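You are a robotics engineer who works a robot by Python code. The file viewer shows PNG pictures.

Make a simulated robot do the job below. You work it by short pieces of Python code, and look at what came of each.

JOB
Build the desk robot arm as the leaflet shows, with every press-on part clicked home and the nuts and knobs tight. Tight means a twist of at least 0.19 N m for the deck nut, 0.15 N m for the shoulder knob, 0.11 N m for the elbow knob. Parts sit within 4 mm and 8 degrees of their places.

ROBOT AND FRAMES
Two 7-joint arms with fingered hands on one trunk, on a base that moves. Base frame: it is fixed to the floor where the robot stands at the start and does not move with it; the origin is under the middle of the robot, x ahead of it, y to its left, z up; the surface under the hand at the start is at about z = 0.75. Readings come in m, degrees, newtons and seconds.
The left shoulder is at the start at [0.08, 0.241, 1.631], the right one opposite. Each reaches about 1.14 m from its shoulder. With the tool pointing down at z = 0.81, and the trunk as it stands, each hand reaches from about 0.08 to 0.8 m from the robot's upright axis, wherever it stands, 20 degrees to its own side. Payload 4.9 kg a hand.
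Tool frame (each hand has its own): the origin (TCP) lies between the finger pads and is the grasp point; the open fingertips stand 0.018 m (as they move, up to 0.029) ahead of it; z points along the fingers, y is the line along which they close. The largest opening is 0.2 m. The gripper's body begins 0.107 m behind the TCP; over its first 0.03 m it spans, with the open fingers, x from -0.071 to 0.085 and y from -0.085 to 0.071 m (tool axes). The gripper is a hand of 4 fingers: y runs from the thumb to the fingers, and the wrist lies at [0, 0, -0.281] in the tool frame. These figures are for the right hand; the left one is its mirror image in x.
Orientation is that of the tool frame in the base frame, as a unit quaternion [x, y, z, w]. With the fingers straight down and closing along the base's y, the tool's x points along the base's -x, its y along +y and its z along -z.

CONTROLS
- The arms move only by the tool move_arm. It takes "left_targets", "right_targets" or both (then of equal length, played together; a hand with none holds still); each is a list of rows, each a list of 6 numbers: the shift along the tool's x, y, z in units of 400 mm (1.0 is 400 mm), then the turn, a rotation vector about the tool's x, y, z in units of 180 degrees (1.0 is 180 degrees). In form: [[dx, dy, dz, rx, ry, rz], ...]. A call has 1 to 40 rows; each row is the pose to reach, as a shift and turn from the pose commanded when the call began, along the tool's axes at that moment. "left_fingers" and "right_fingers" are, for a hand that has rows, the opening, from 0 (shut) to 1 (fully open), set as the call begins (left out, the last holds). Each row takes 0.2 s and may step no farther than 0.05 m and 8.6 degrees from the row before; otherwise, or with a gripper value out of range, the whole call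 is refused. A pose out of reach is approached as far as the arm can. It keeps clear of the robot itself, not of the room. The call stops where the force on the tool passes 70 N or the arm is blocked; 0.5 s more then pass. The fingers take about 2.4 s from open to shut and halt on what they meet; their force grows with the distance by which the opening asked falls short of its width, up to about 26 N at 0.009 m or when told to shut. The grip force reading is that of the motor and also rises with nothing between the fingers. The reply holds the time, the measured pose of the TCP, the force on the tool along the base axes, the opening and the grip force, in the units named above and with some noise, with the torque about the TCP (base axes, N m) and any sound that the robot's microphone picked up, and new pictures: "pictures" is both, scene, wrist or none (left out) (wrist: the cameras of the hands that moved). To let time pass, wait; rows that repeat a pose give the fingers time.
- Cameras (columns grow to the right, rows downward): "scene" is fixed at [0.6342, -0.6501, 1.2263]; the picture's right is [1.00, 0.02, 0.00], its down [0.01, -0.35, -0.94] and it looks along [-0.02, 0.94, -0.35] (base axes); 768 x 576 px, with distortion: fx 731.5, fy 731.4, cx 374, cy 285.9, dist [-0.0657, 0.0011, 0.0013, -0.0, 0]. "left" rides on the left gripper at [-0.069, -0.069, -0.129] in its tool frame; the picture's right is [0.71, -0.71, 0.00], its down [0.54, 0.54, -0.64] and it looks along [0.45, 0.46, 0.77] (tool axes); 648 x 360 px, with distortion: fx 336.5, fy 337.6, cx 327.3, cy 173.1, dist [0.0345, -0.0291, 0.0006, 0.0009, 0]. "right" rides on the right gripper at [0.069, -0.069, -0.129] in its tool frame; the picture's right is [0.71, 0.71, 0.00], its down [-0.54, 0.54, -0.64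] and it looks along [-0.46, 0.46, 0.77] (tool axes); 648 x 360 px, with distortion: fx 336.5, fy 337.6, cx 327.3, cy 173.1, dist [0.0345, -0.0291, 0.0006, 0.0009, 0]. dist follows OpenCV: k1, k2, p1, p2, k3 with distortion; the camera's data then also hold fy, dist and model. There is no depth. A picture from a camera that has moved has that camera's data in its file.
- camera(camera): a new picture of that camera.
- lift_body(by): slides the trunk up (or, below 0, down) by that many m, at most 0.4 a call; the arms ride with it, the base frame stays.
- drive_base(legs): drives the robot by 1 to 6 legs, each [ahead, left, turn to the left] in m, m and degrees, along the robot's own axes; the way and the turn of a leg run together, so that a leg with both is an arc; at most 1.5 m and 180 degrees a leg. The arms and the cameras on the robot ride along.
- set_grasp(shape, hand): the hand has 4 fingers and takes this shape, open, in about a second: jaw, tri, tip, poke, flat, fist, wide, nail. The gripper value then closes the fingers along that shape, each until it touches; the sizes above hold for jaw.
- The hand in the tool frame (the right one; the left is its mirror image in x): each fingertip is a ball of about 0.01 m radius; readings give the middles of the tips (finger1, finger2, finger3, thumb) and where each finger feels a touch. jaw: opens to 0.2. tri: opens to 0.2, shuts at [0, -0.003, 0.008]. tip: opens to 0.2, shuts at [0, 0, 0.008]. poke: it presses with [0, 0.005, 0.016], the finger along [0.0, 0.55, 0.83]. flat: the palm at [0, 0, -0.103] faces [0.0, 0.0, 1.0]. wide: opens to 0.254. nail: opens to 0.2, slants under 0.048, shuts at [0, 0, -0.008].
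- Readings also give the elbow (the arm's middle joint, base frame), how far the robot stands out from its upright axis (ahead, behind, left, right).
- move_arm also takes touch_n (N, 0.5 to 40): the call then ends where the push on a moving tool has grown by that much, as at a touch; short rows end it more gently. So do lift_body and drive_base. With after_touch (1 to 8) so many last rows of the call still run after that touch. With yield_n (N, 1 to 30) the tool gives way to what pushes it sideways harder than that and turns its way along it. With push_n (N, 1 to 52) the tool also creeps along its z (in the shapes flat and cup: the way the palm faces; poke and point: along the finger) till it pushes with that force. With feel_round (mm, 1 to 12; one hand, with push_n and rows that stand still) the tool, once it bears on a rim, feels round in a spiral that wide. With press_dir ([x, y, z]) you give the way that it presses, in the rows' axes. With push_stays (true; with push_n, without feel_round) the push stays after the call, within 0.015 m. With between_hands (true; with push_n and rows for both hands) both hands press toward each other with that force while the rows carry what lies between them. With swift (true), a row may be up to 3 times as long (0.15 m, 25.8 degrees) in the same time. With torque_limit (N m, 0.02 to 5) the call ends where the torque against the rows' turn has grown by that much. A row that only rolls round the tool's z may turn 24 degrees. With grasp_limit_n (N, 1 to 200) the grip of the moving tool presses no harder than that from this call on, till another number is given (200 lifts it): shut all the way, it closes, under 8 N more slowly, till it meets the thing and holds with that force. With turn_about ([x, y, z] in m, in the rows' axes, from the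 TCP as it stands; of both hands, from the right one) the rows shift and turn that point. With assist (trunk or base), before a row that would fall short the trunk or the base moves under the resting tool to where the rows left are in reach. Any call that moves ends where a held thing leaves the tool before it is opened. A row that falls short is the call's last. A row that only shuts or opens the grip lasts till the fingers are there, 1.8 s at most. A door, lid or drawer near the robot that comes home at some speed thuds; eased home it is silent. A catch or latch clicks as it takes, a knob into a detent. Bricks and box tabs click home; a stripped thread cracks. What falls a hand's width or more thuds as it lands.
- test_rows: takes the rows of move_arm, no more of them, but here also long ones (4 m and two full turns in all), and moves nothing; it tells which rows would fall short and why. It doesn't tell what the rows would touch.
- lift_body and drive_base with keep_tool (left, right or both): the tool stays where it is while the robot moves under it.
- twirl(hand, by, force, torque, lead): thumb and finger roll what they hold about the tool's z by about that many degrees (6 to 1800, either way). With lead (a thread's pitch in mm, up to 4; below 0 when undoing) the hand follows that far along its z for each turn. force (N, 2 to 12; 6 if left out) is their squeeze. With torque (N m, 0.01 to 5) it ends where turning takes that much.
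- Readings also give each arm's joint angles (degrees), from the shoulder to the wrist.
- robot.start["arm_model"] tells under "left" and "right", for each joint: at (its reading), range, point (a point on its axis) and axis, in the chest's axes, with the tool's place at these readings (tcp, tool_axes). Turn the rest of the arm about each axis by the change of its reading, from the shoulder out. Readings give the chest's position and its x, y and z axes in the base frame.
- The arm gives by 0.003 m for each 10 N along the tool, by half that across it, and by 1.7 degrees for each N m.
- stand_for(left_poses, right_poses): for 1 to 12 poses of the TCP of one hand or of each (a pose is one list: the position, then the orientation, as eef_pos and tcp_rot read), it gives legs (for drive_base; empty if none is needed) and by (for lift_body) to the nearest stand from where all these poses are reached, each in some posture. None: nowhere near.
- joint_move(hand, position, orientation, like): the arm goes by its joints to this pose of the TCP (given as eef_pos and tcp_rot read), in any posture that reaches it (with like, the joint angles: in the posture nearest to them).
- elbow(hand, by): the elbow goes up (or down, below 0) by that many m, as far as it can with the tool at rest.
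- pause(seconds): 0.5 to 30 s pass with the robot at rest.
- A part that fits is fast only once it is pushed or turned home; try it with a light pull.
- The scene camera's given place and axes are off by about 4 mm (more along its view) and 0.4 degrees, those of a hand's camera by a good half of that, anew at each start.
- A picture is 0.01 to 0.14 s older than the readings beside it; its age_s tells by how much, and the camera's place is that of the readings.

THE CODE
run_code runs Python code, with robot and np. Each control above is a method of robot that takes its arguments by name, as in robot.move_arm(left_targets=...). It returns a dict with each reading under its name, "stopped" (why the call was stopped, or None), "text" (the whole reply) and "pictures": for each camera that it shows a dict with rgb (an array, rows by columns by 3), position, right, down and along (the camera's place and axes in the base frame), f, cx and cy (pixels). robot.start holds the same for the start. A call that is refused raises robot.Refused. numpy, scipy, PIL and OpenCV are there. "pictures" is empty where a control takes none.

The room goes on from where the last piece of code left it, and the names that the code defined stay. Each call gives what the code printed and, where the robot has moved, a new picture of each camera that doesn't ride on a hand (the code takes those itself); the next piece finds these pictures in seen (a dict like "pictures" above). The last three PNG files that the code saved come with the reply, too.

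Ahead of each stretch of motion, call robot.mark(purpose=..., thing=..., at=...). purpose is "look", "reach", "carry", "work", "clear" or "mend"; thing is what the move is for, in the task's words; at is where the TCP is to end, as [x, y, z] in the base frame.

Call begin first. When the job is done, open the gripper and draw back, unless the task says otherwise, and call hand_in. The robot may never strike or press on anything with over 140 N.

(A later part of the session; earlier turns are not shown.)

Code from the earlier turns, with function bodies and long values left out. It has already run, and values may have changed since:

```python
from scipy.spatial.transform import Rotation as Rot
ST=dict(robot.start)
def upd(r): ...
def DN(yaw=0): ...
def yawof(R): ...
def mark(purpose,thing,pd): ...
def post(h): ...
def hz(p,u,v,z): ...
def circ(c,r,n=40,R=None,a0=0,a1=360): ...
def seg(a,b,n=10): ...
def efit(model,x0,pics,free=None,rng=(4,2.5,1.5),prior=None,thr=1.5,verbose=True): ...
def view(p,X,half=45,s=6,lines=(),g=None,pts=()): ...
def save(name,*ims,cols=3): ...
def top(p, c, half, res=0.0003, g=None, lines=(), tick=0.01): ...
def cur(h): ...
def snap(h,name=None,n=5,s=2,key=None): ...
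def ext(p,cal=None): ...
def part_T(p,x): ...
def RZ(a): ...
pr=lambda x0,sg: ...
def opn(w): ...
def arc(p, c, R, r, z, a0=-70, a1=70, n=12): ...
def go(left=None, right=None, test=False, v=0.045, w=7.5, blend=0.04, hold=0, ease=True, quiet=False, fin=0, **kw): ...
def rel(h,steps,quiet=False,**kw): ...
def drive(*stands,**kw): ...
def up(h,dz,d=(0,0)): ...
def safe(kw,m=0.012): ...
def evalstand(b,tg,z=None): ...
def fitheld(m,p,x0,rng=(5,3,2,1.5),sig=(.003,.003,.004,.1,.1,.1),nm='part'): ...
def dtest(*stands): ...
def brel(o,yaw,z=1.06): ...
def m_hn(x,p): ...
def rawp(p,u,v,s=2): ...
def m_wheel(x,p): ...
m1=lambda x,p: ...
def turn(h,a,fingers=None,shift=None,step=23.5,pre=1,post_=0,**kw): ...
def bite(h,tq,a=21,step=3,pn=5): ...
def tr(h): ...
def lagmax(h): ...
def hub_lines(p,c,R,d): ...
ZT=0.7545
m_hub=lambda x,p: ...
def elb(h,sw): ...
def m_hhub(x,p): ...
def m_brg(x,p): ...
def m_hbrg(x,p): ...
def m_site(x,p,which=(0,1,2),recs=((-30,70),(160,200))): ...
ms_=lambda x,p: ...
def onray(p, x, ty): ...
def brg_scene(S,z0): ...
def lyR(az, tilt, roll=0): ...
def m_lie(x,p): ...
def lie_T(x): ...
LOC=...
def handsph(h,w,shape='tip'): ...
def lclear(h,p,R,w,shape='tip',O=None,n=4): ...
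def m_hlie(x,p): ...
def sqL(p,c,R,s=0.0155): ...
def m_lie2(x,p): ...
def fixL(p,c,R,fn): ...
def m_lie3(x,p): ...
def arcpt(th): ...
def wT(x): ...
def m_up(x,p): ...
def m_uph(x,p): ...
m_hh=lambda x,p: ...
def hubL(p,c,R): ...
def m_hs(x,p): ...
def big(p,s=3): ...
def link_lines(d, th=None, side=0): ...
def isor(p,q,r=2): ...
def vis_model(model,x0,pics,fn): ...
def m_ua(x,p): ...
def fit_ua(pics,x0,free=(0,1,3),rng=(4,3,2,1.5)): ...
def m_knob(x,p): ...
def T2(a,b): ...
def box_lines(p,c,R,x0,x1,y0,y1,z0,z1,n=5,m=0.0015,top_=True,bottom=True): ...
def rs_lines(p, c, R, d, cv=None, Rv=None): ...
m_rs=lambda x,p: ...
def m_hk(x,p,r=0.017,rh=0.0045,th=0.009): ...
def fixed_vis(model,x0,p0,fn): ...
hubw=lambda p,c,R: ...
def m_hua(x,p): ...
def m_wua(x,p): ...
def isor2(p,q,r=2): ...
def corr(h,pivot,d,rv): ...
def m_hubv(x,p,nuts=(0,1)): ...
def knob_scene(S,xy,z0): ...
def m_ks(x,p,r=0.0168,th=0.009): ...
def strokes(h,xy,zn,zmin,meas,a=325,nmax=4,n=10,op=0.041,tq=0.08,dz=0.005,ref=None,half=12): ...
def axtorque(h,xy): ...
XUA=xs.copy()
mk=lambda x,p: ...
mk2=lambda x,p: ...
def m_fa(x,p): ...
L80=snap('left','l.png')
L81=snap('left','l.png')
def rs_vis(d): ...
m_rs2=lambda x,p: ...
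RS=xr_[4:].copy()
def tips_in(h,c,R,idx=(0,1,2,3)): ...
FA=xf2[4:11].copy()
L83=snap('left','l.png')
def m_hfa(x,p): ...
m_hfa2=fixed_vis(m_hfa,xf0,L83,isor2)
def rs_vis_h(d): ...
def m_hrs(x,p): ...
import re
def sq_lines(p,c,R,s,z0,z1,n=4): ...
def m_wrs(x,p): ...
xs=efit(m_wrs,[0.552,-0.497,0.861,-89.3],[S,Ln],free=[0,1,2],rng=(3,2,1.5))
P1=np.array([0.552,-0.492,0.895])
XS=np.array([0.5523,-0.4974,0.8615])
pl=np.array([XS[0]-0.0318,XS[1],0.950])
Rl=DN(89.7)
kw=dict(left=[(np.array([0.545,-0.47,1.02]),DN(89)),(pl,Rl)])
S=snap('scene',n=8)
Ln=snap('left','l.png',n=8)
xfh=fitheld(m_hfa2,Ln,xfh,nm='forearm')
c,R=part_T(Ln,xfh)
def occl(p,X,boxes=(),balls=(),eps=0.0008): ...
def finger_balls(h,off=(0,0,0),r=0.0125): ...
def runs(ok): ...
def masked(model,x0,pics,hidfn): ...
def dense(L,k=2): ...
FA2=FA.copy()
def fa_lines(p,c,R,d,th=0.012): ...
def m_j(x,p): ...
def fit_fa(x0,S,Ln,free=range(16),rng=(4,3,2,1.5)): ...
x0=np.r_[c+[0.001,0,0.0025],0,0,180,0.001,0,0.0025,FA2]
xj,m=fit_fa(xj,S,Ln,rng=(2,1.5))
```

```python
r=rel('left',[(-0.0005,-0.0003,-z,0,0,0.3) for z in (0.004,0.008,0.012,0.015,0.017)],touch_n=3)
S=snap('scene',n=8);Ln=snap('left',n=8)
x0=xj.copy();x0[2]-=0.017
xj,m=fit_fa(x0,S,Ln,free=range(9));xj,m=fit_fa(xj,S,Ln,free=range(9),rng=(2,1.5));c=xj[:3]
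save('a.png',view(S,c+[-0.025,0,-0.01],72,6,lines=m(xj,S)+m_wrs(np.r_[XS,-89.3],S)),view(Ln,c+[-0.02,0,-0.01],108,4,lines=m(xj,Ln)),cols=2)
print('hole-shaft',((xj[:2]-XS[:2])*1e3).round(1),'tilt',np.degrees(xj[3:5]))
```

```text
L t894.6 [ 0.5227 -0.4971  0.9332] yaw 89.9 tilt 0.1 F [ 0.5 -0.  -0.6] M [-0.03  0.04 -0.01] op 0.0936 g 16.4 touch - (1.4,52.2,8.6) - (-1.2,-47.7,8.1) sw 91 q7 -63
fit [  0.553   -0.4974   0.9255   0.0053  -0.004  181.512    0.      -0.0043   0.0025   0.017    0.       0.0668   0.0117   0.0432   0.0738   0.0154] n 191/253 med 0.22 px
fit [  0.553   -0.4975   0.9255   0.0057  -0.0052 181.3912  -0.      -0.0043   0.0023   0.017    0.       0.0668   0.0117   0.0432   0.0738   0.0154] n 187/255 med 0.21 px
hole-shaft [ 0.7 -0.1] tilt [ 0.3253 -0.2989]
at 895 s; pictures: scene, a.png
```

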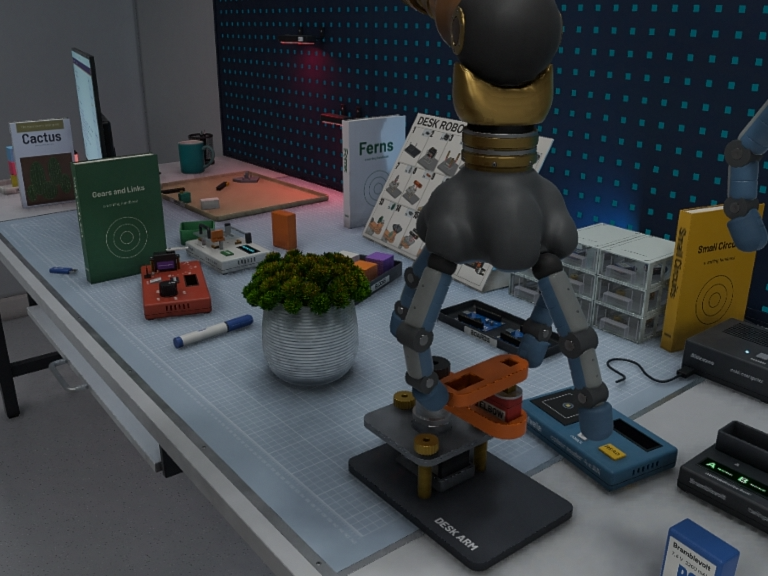

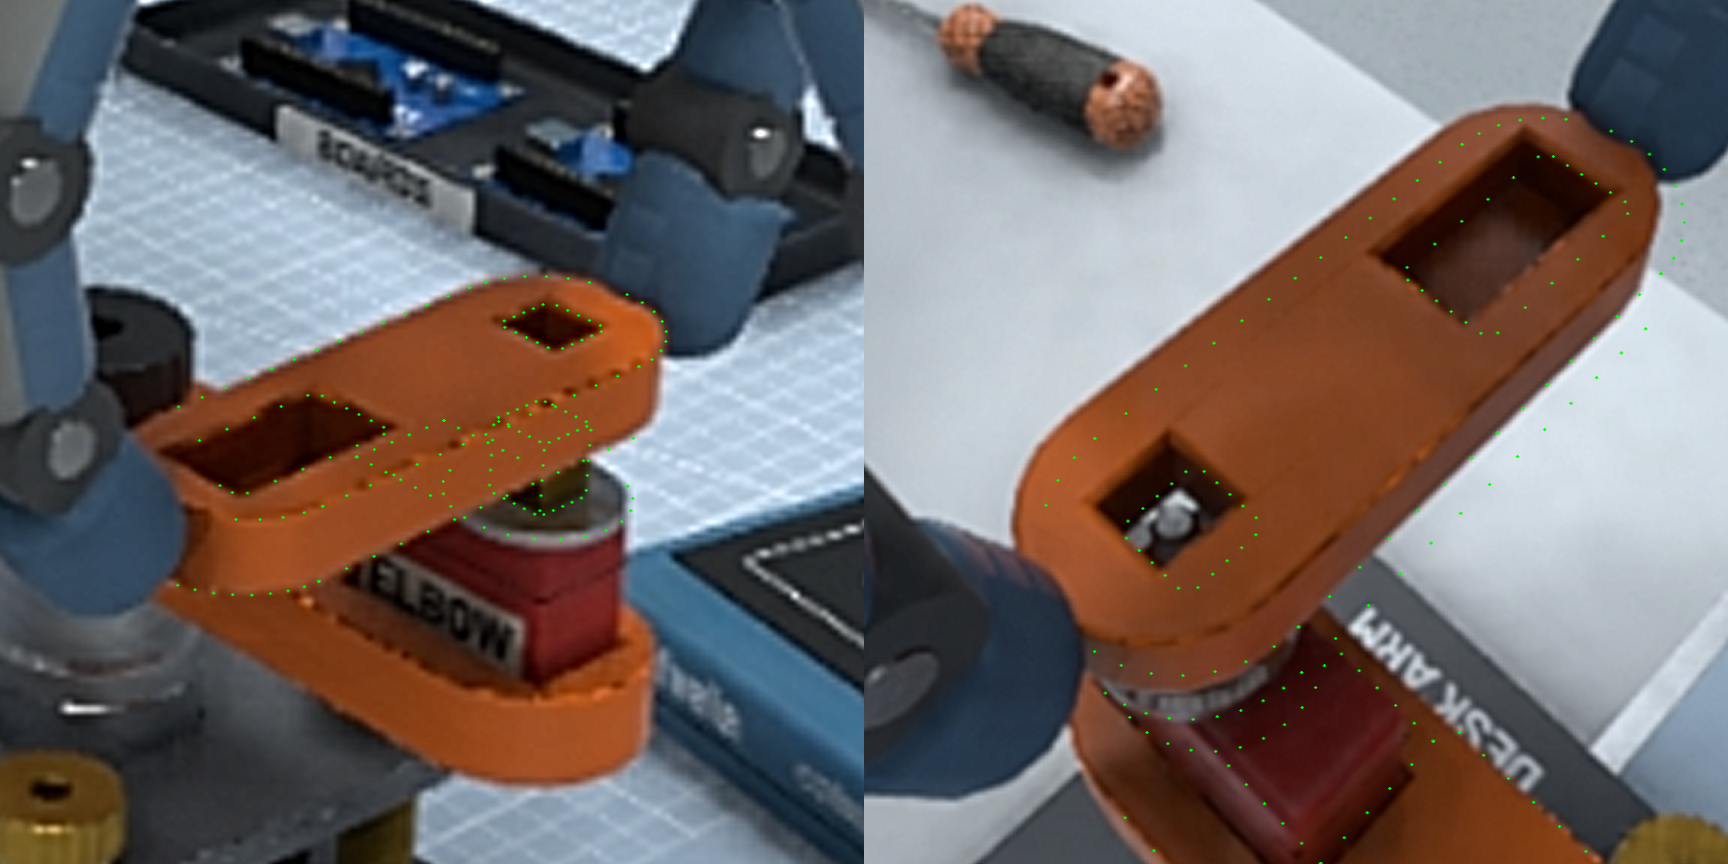

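```python
def world_x(c,R):
    z=R.apply([0,0,1]);rv=np.cross([0,0,1],z);Rz_=Rot.from_rotvec([rv[0],rv[1],0]).inv()*R;return np.r_[c,rv[:2],Rz_.as_euler('ZYX',degrees=True)[0]]
xfh=fitheld(m_hfa2,Ln,xfh,nm='forearm')
c,R=part_T(Ln,xfh);cw=np.array([0.5525,-0.4972,0.9255])
x0=np.r_[world_x(cw,R),cw-c,xj[9:]]
xj,m=fit_fa(x0,S,Ln,free=range(9),rng=(3,2,1.5));c=xj[:3]
save('a.png',view(S,c+[-0.025,0,-0.01],72,6,lines=m(xj,S)+m_wrs(np.r_[XS,-89.3],S)),view(Ln,c+[-0.02,0,-0.01],108,4,lines=m(xj,Ln)),cols=2)
print('hole-shaft',((xj[:2]-XS[:2])*1e3).round(1),'tilt',np.degrees(xj[3:5]))
```

```text
forearm [ 0.5532 -0.497   0.9241] axis [-0.7  1.5] yaw -179.0 in hand [ -0.1 -30.5   9.1]
fit [   0.5531   -0.4969    0.9253   -0.0073   -0.011  -178.9074   -0.0002    0.0002    0.0014    0.017     0.        0.0668    0.0117    0.0432    0.0738
    0.0154] n 244/259 med 0.24 px
hole-shaft [0.8 0.5] tilt [-0.4206 -0.628 ]
at 895 s; pictures: a.png
```

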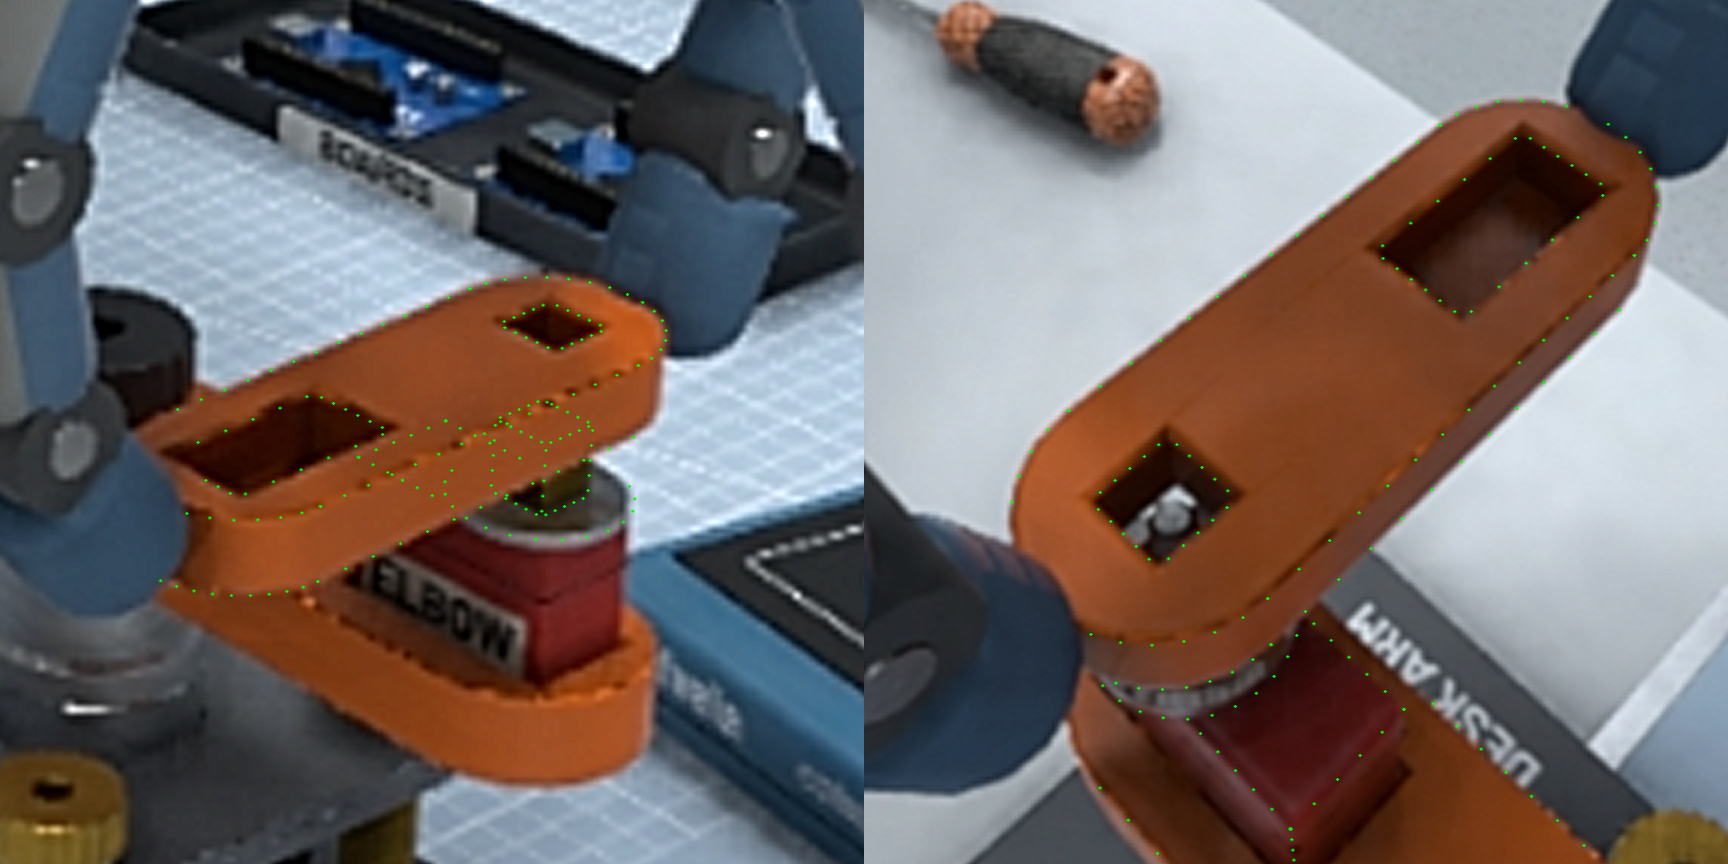

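```python
r=rel('left',[(-0.0006,-0.0004,-z) for z in (0.002,0.004,0.006,0.008,0.010,0.012,0.014,0.016,0.018)],touch_n=3)
def look_fa(z):
    global S,Ln,xj,xfh
    S=snap('scene',n=8);Ln=snap('left',n=8)
    xfh=fitheld(m_hfa2,Ln,xfh,nm='forearm');c,R=part_T(Ln,xfh);cw=np.array([0.5525,-0.4972,c[2]+0.0014 if z is None else z])
    x0=np.r_[world_x(cw,R),cw-c,xj[9:]]
    xj,m=fit_fa(x0,S,Ln,free=range(9),rng=(3,2,1.5));c=xj[:3]
    save('a.png',view(S,c+[-0.025,0,-0.01],72,6,lines=m(xj,S)),view(Ln,c+[-0.02,0,-0.01],108,4,lines=m(xj,Ln)),cols=2)
    print('hole-shaft',((xj[:2]-XS[:2])*1e3).round(1),'tilt',np.degrees(xj[3:5]))
look_fa(None)
```

```text
STOPPED: stopped in row 9 (left hand): the force on the tool changed by as much as was asked; the commanded pose now lies on the row's line, as far along as the tool got
  * heard : snap
L t897.0 [ 0.5232 -0.496   0.9173] yaw -269.9 tilt 0.3 F [-1.9  1.5  1.6] M [0.04 0.16 0.05] op 0.0945 g 15.8 touch - (-0.4,51.9,8.1) - (-1.0,-48.0,6.9) sw 91 q7 -63
forearm [ 0.5545 -0.4954  0.9087] axis [0.2 0.8] yaw -179.3 in hand [ -0.5 -31.4   8.5]
fit [   0.5527   -0.4975    0.9099   -0.0046    0.001  -179.1383   -0.0015   -0.0019    0.0018    0.017     0.        0.0668    0.0117    0.0432    0.0738
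    0.0154] n 230/250 med 0.23 px
hole-shaft [ 0.4 -0.1] tilt [-0.2617  0.0548]
at 897 s; pictures: scene, a.png
```

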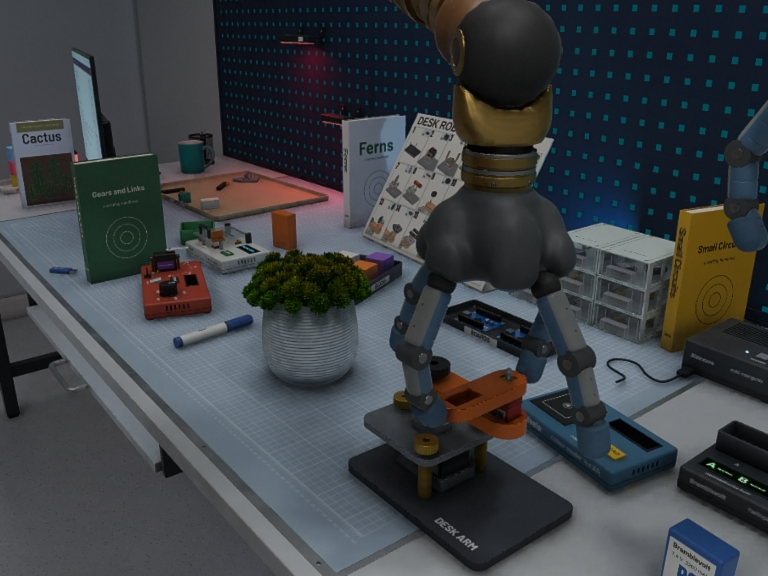

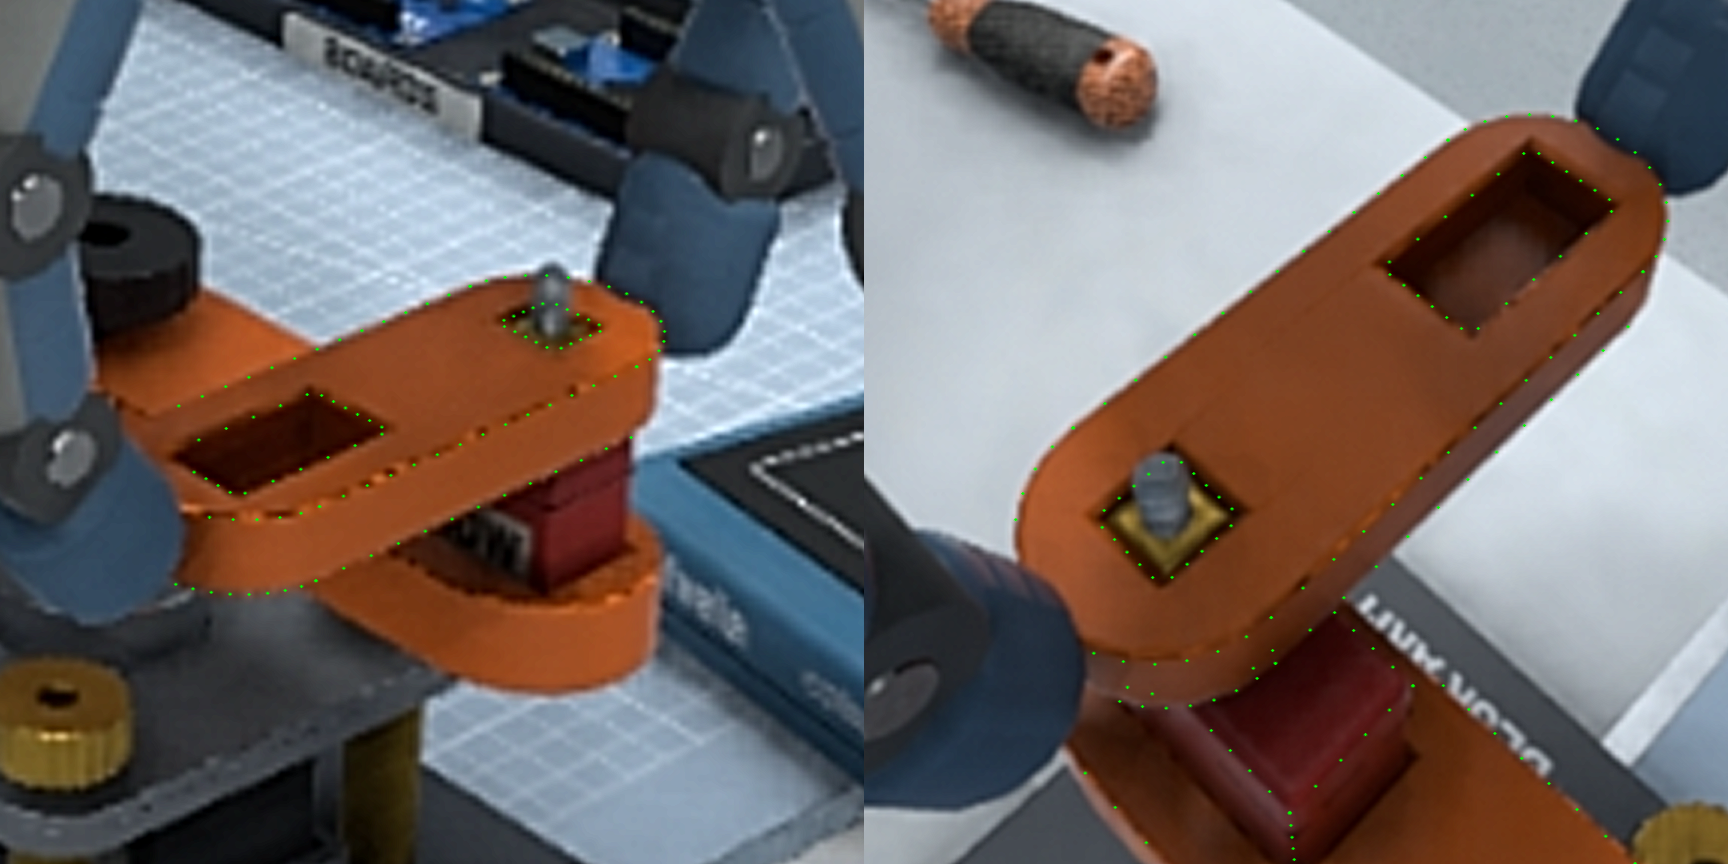

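```python
XFA=xj[:6].copy();FA2=xj[9:].copy()
mark('clear','let go of the short forearm',brel((0.64,0.30),180,1.07)[0])
r=rel('left',[(0,0,0.0005)]*2,left_fingers=opn(0.125))
for k in ['L80','L81','L82','L83','R80','R81','R82','R83']:
    p=globals()[k];print(k,ext(p)[1].round(3),round(yawof(p['tcp'][1])))
ims=[np.ascontiguousarray(globals()[k]['rgb'][::-1,::-1]) for k in ['L80','L81','L82','L83','R80','R81','R82','R83']]
save('a.png',*ims)
print(LOC)
```

```text
L t898.8 [ 0.5229 -0.4974  0.9172] yaw -269.9 tilt 0.1 F [ 0.3 -1.  -0.5] M [-0.02  0.03 -0.03] op 0.125 g 0.0  sw 91 q7 -63
L80 [0.881 1.142 1.195] -192
L81 [0.995 1.184 0.931] 88
L82 [0.997 1.183 0.902] 89
L83 [0.996 1.177 0.931] 89
R80 [0.962 0.55  1.209] -252
R81 [1.021 0.69  0.966] -255
R82 [1.02  0.695 0.918] -256
R83 [1.02  0.695 0.95 ] -256
{'blue': (array([ 0.591 , -0.6807,  0.787 ]), (0.0125, 0.026, 0.037), -4.5), 'stack': ((0.615, -0.825, 0.765), (0.048, 0.036, 0.015), -7), 'reader': ((0.7365, -0.4635, 0.764), (0.049, 0.087, 0.014), -7.5), 'read': ((0.705, -0.516, 0.778), (0.011, 0.014, 0.005), -7.5), 'power': ((0.712, -0.478, 0.778), (0.012, 0.008, 0.008), -7.5), 'charger': ((0.8, -0.68, 0.764), (0.058, 0.103, 0.0135), 0), 'slot': ((0.83, -0.66, 0.78), (0.025, 0.08, 0.021), 0), 'plate': ((0.551, -0.441, 0.757), (0.067, 0.105, 0.0065), 0), 'deck': ((0.551, -0.396, 0.8), (0.056, 0.062, 0.014), 0), 'desk': ((0.7, -0.5, 0.7), (0.5, 0.5, 0.0505), 0), 'n0': ((0.551, -0.35, 0.82), (0.012, 0.012, 0.007), 0), 'n1': ((0.59, -0.432, 0.82), (0.012, 0.012, 0.007), 0), 'n2': ((0.512, -0.432, 0.82), (0.012, 0.012, 0.007), 0)}
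at 899 s; pictures: scene, a.png
```

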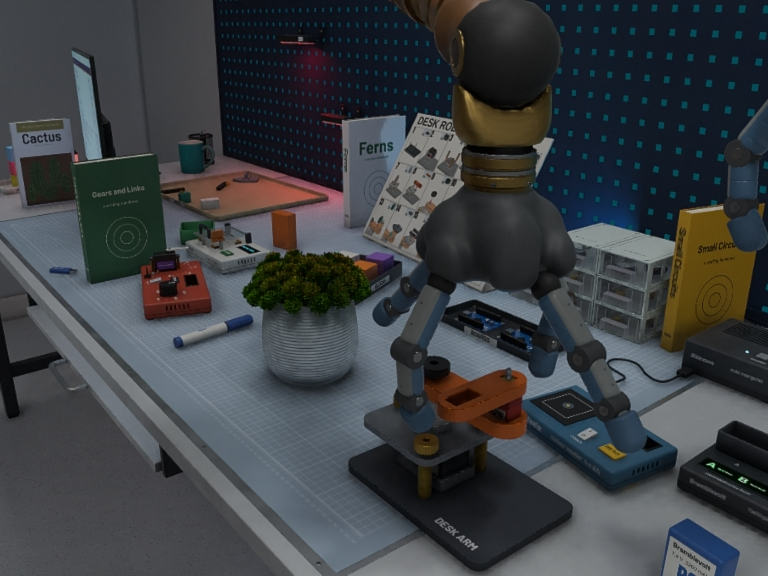

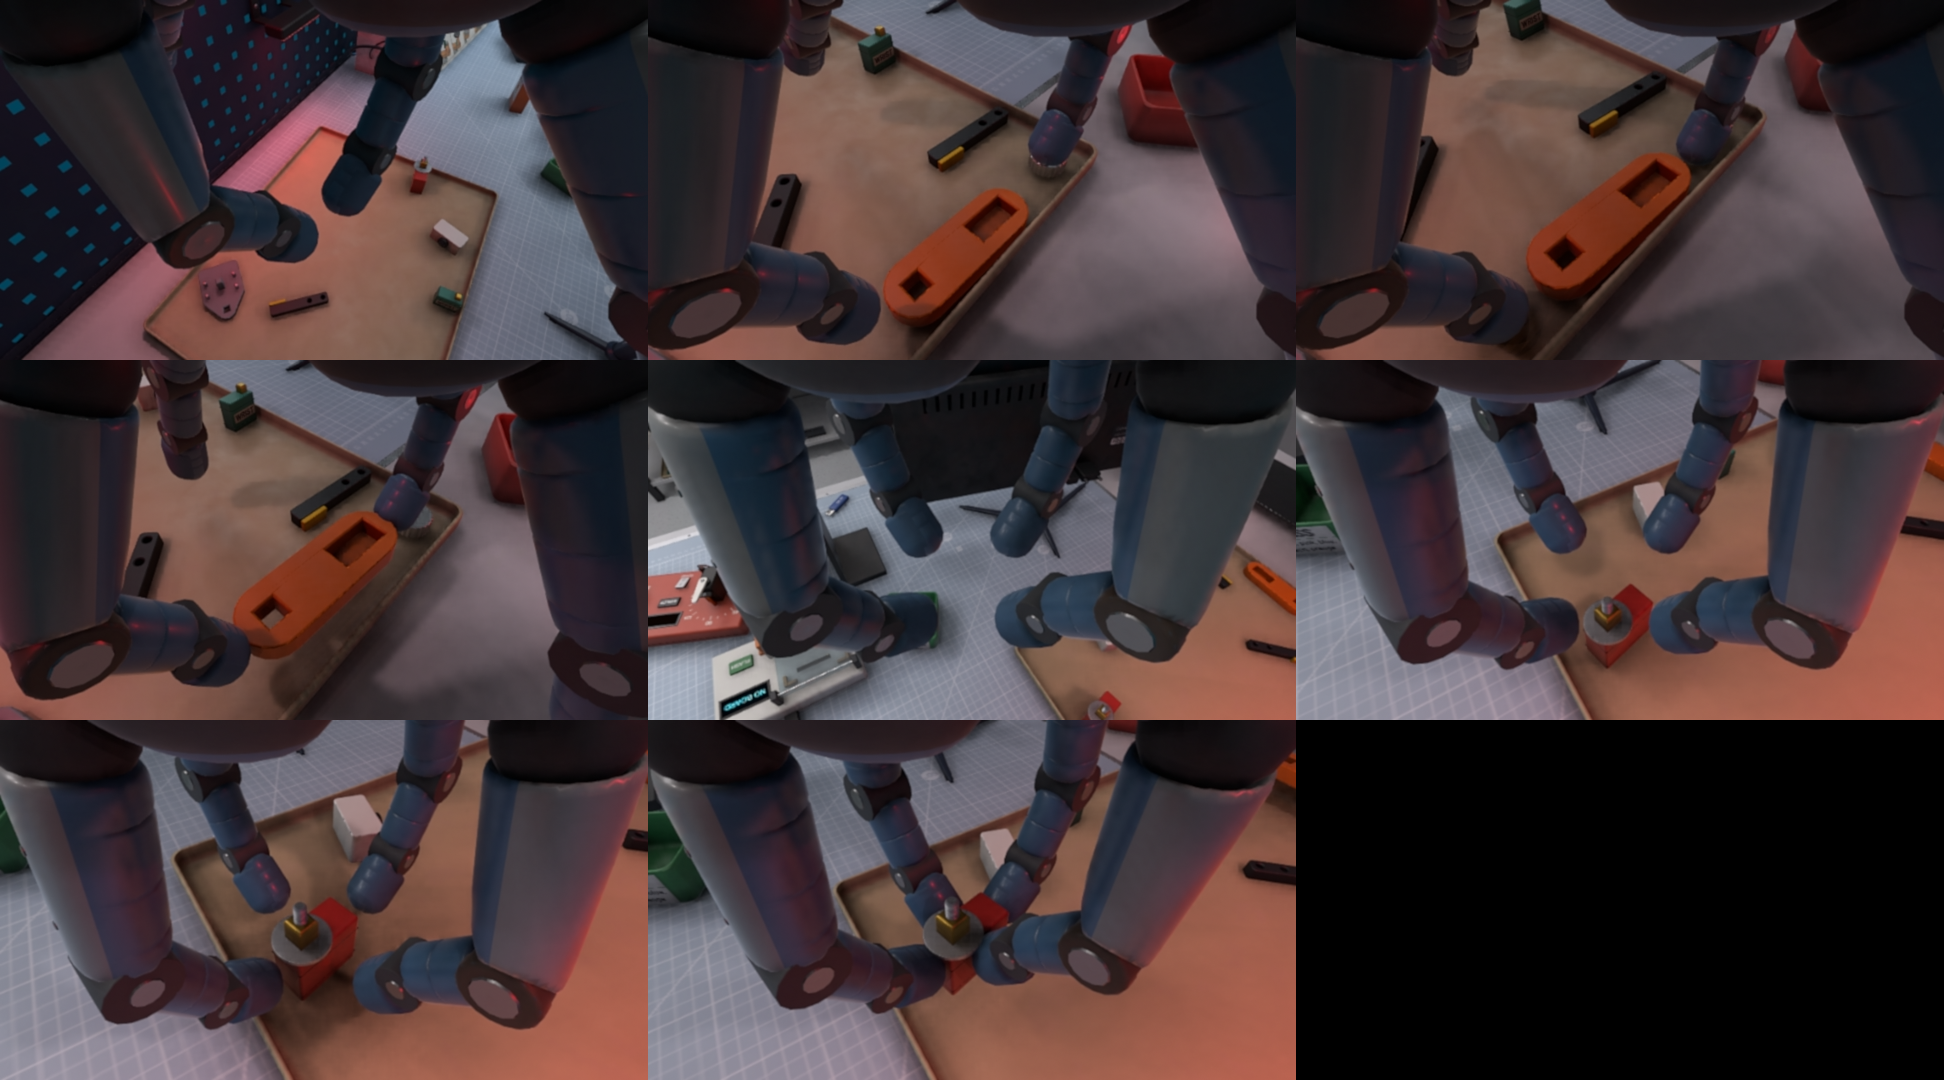

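```python
print(post('left'),post('right'))
for b in [(0.27,0.86,-8),(0.27,0.90,-5),(0.27,0.94,0),(0.27,0.9,0),(0.25,0.9,-5)]:
    print(b,evalstand(b,[('left',(0.84,1.10,0.775),225),('right',(0.835,0.91,0.785),0)]))
save('a.png',top(L81,(0.85,1.07,ZT),0.08,0.00025),top(L83,(0.85,1.07,ZT),0.08,0.00025),top(L80,(0.85,0.88,ZT),0.1,0.0003125),view(L81,(0.835,0.91,0.768),30,10),view(L83,(0.835,0.91,0.768),30,10),view(L81,(0.831,1.112,0.76),45,7))
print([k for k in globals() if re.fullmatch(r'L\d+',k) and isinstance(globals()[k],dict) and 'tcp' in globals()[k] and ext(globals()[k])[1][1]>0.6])
```

```text
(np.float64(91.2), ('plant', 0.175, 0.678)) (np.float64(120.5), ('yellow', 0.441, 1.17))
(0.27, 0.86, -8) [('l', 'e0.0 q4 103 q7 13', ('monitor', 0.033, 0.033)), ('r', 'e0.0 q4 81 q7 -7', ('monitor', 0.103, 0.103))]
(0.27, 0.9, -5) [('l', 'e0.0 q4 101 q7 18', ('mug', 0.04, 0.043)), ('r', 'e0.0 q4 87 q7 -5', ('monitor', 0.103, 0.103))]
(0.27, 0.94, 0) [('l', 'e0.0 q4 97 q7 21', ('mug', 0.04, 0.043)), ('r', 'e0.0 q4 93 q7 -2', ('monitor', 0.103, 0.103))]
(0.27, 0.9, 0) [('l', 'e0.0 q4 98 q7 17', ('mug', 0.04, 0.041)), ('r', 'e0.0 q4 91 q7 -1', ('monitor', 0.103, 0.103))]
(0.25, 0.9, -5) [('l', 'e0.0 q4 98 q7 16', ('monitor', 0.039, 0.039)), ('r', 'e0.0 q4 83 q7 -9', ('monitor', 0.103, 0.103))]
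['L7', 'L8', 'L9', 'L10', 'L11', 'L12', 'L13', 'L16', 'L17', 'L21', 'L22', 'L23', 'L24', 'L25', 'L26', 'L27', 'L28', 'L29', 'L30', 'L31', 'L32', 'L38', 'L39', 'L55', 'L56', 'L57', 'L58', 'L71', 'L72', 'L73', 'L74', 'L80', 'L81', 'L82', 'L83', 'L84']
at 899 s; pictures: a.png
```

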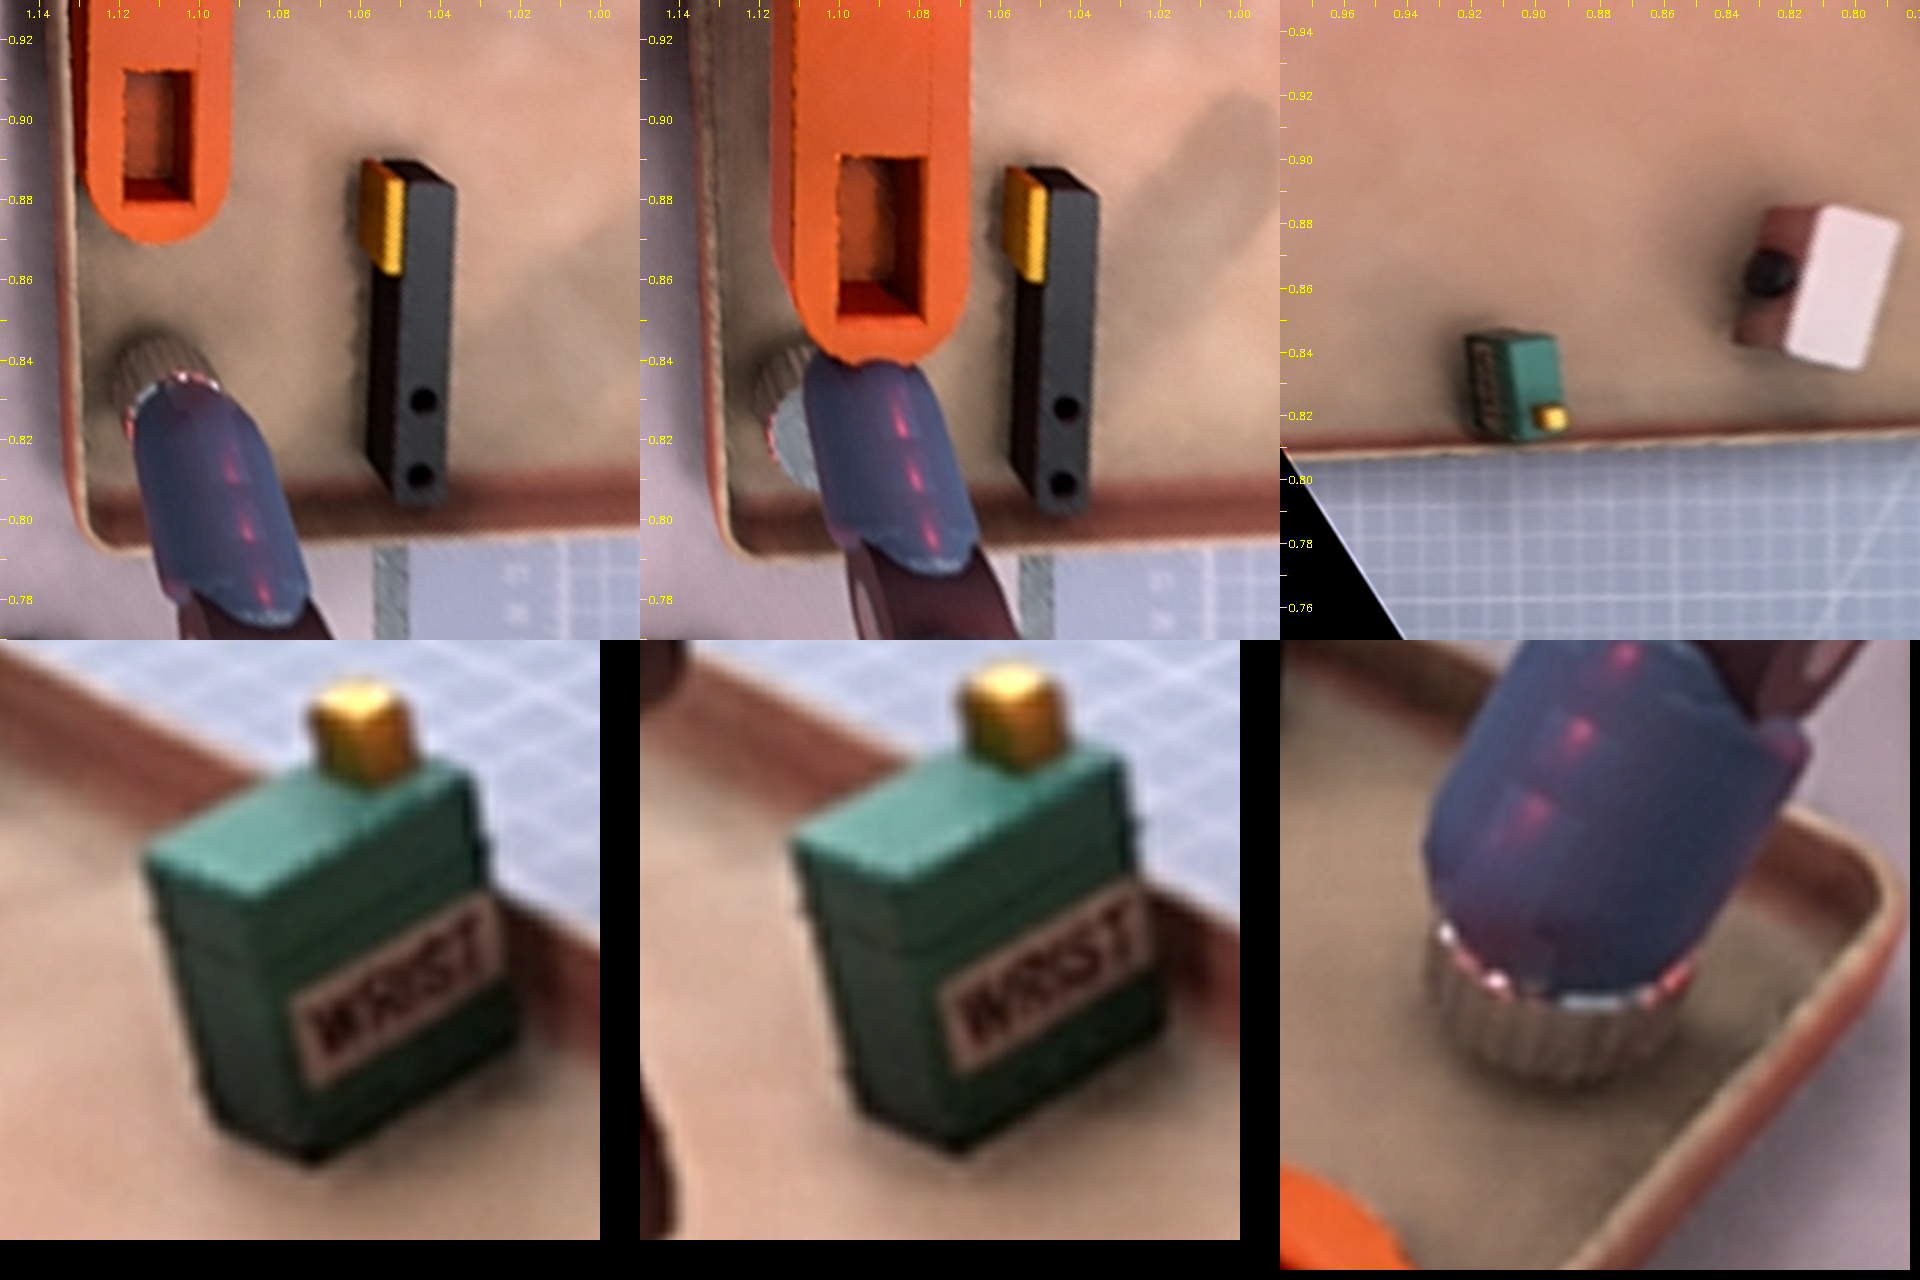

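```python
pL=brel((0.64,0.31),215,1.07);pR=brel((0.64,-0.12),-8,1.09)
kw=dict(left=[up('left',0.09),(np.array([0.66,-0.25,1.06]),DN(150)),pL],right=[pR])
safe(kw)
r=go(**kw)
TS2=(0.27,0.88,-6)
for w in [[TS2],[(0.2,-0.0,-13),TS2],[(0.27,0.1,-12),TS2],[(0.24,0.05,-10),TS2]]: print(w,dtest(*w))
```

```text
Traceback (most recent call last):
  File "code292", line 3, in <module>
    safe(kw)
    ~~~~^^^^
  File "code59", line 7, in safe
    c=[check(h,w) for h,w in kw.items()];r=go(test=True,**kw);assert min(c)>m and 'every row' in r['text']
       ~~~~~^^^^^
  File "code55", line 22, in check
    for p,R in plan(*cur(h),wps,v=0.05,w=12,ease=False):
               ~~~~^^^^^^^^^^^^^^^^^^^^^^^^^^^^^^^^^^^^
  File "code7", line 22, in plan
    ps,Rs=dense(p0,R0,wps,blend)
          ~~~~~^^^^^^^^^^^^^^^^^
TypeError: dense() takes from 1 to 2 positional arguments but 4 were given
at 899 s; pictures: none, as the robot has not moved
```

```python
import linecache
allsrc={k:''.join(linecache.getlines(k)) for k in list(linecache.cache) if k.startswith('code')}
def dense(p0,R0,wps,blend):
    ps=[np.array(p0,float)]+[np.array(w[0],float) for w in wps];Rs=[R0]+[w[1] for w in wps]
    return ps,Rs
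print([k for k,s in allsrc.items() if 'sq_lines(' in s],[k for k,s in allsrc.items() if 'masked(' in s])
pL=brel((0.64,0.31),215,1.07);pR=brel((0.64,-0.12),-8,1.09)
kw=dict(left=[up('left',0.09),(np.array([0.66,-0.25,1.06]),DN(150)),pL],right=[pR])
safe(kw)
r=go(**kw)
TS2=(0.27,0.88,-6)
for w in [[TS2],[(0.2,-0.0,-13),TS2],[(0.27,0.1,-12),TS2],[(0.24,0.05,-10),TS2]]: print(w,dtest(*w))
for k,s in allsrc.items():
    for l in s.split('\n'):
        if re.search(r'(?<![_a-z])drive\(',l) and 'def ' not in l: print(k,l[:200])
```

```text
['code202', 'code283'] ['code225', 'code285']
 check left ('leaflet', 0.098) monitor 0.396 ikerr 0.00 q [ 60  85 -98 109  83 -84   9]
 check right ('yellow', 0.323) monitor 1.079 ikerr 0.00 q [  32  109 -116  108  102  -61  -27]
21 every row is in reach
L t904.1 [ 0.791  -0.1474  1.0691] yaw -145.2 tilt 0.2 F [-0.8  0.4 -0.3] M [ 0.04  0.02 -0.03] op 0.125 g 0.0  sw 89 q7 10
R t904.1 [ 0.6895 -0.5646  1.0903] yaw -8.0 tilt 0.4 F [ 0.8 -0.5  1. ] M [ 0.05  0.01 -0.01] op 0.1197 g 0.1  sw 119 q7 -27
   err [[-0.6, -2.0, -0.9], [-1.4, -1.2, 0.3]]
[(0.27, 0.88, -6)] ('ferns', 0.086, 0.158, 'left', np.float64(0.46))
[(0.2, -0.0, -13), (0.27, 0.88, -6)] ('leaflet', 0.057, 0.193, 'left', np.float64(1.0))
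[(0.27, 0.1, -12), (0.27, 0.88, -6)] ('leaflet', 0.042, 0.189, 'left', np.float64(1.0))
[(0.24, 0.05, -10), (0.27, 0.88, -6)] ('leaflet', 0.052, 0.183, 'left', np.float64(0.96))
code20 r=drive((0.19,0.55,-15))
code22 r=drive(TS)
code37 r=drive(AS)
code55 r=drive(TS);print(ST['left_fingertips'])
code59 r=drive(AS)
code69 r=drive((0.265,0.87,-9))
code90 r=drive(AS)
code130 r=drive((0.27,0.94,0))
code135 r=drive(AS)
code177 r=drive(b)
code184 r=drive(AS)
code228 r=drive(T1)
code238 r=drive(A1)
code262 r=drive((0.27,0.86,-8))
code269 r=drive(A2)
at 904 s; pictures: scene
```

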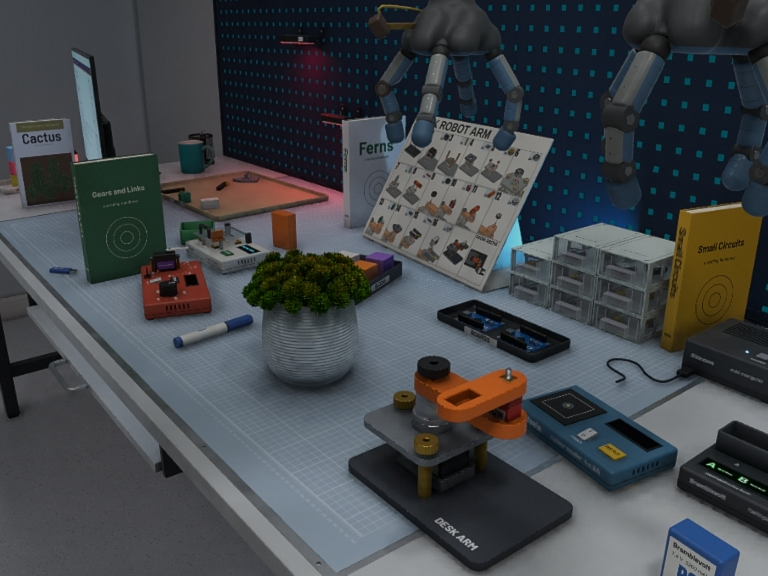

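```python
mark('reach','silver elbow knob',[0.833,1.109,0.79])
r=drive(TS2)
upd(robot.set_grasp(shape='jaw',hand='left'));upd(robot.set_grasp(shape='tip',hand='right'))
print(post('left'),post('right'))
L90=snap('left','l.png');R90=snap('right','r.png')
```

```text
drive clearance ('ferns', 0.089, 0.158)
L t910.9 [0.9536 1.0964 1.0703] yaw -138.5 tilt 0.1 F [-0.7 -1.1  0. ] M [-0.04  0.02 -0.01] op 0.125 g 0.0  sw 89 q7 10
R t910.9 [0.9008 0.6707 1.0911] yaw -1.3 tilt 0.4 F [ 0.7  0.4 -0.8] M [0.03 0.02 0.  ] op 0.1197 g 0.1  sw 118 q7 -27
base [ 0.285  0.868 -6.945] z 1.4414
(np.float64(88.7), ('bar2', 0.146, 0.152)) (np.float64(118.6), ('ferns', 0.136, 0.156))
at 913 s; pictures: scene, l.png, r.png
```

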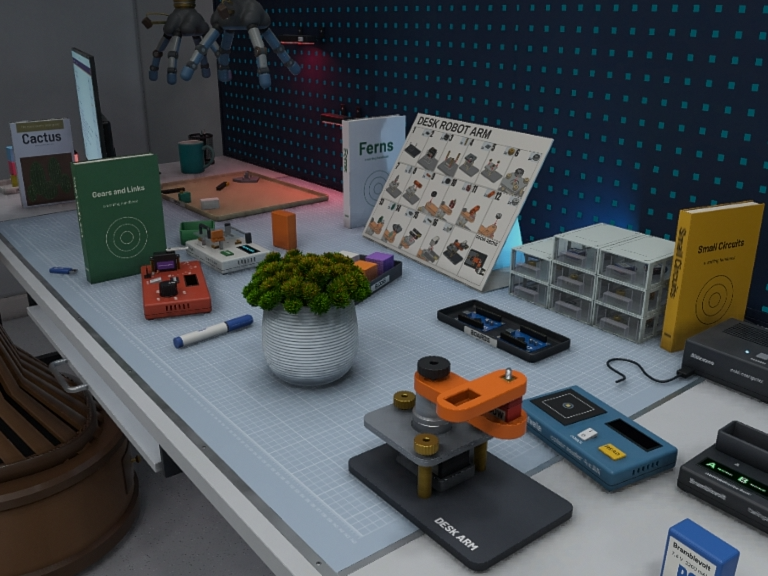

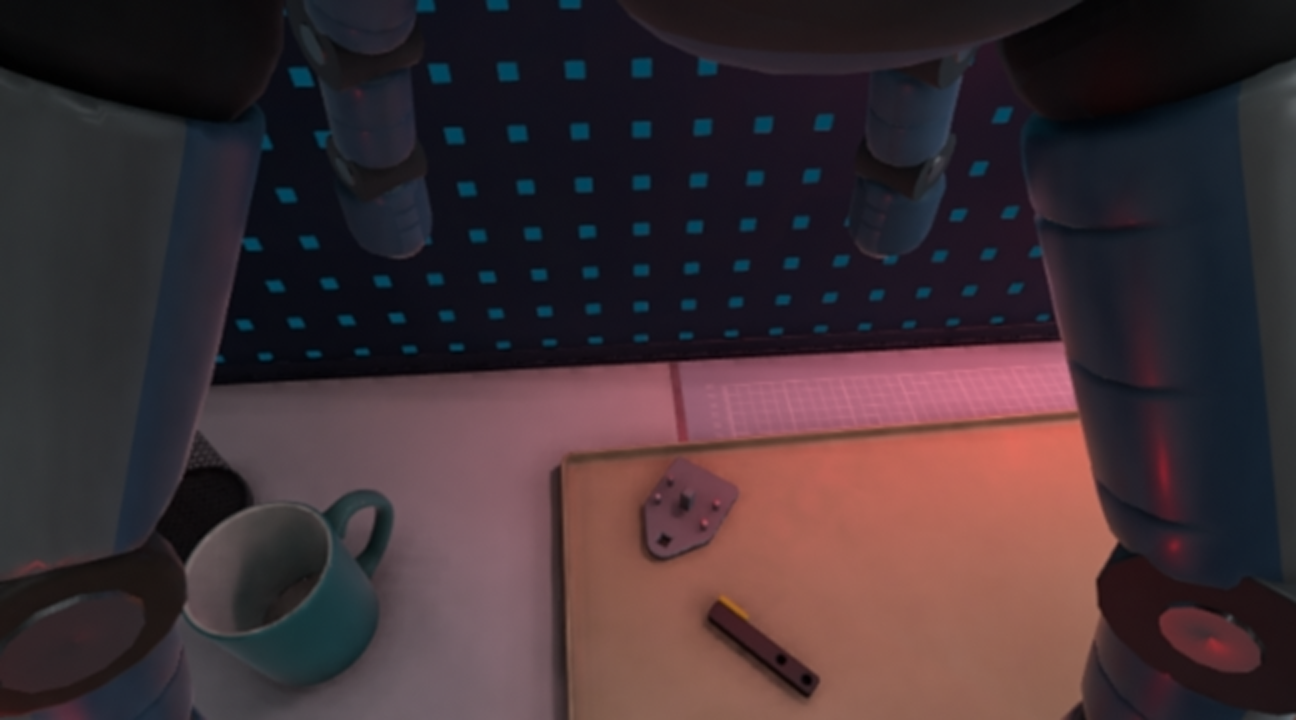

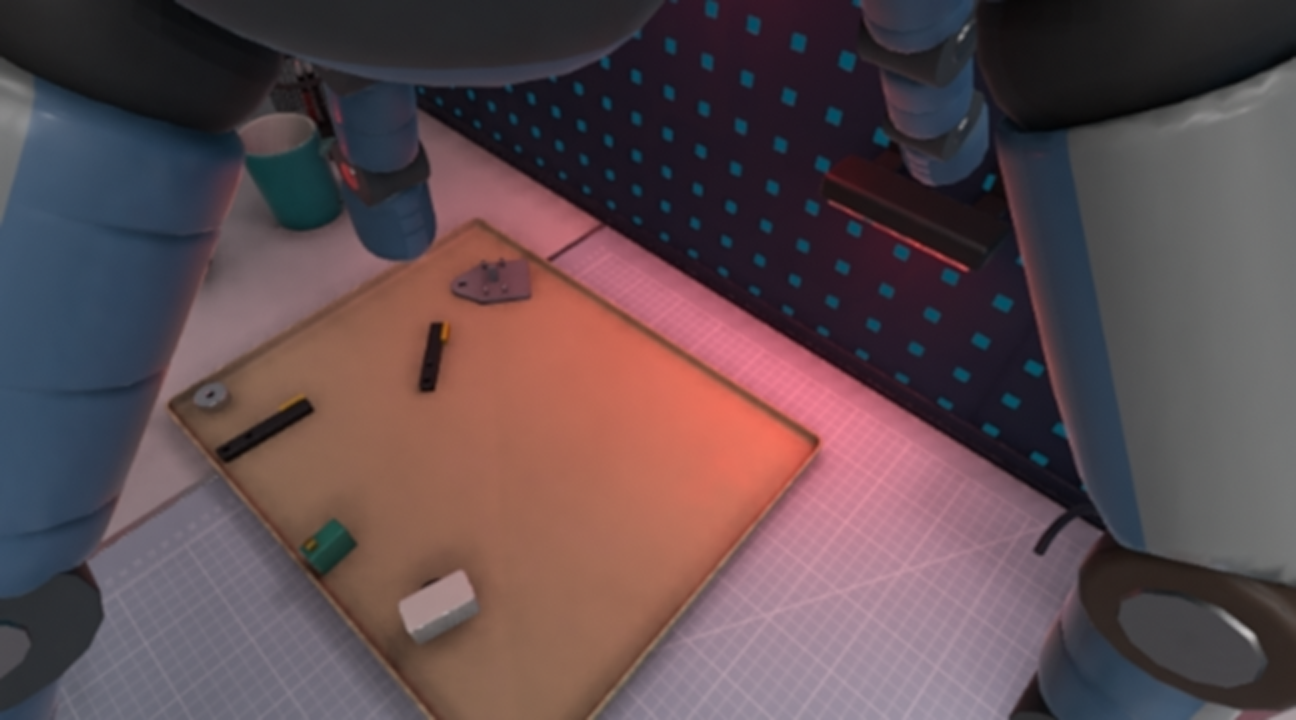

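```python
print(hz(R90,*rawp(R90,210,394),0.768),hz(R90,*rawp(R90,322,540),0.782))
kw=dict(left=[(np.array([0.86,1.107,0.93]),DN(225)),(np.array([0.835,1.108,0.825]),DN(225))],right=[(np.array([0.87,0.77,0.98]),DN(0))])
safe(kw)
r=go(**kw,left_fingers=opn(0.06),right_fingers=opn(0.05),fin=1)
L91=snap('left','l.png',n=8);R91=snap('right','r.png',n=8)
```

```text
[0.8347 1.1085 0.768 ] [0.8316 0.9106 0.782 ]
 check left ('monitor', 0.036) monitor 0.036 ikerr 0.00 q [  68   68 -121  111   56  -73   17]
 check right ('monitor', 0.109) monitor 0.109 ikerr 0.00 q [  20   99 -122  106   90  -57  -14]
9 every row is in reach
L t915.4 [0.8321 1.1082 0.8245] yaw -135.2 tilt 0.4 F [0.1 0.7 0.7] M [0.   0.   0.02] op 0.0614 g 0.0  sw 88 q7 17
R t915.4 [0.8688 0.7671 0.979 ] yaw -0.0 tilt 0.6 F [ 0.4 -0.1  1.4] M [0.   0.   0.03] op 0.0551 g 8.6  sw 118 q7 -14
   err [[-2.9, 0.2, -0.5], [-1.2, -2.9, -1.0]]
at 915 s; pictures: scene, l.png, r.png
```

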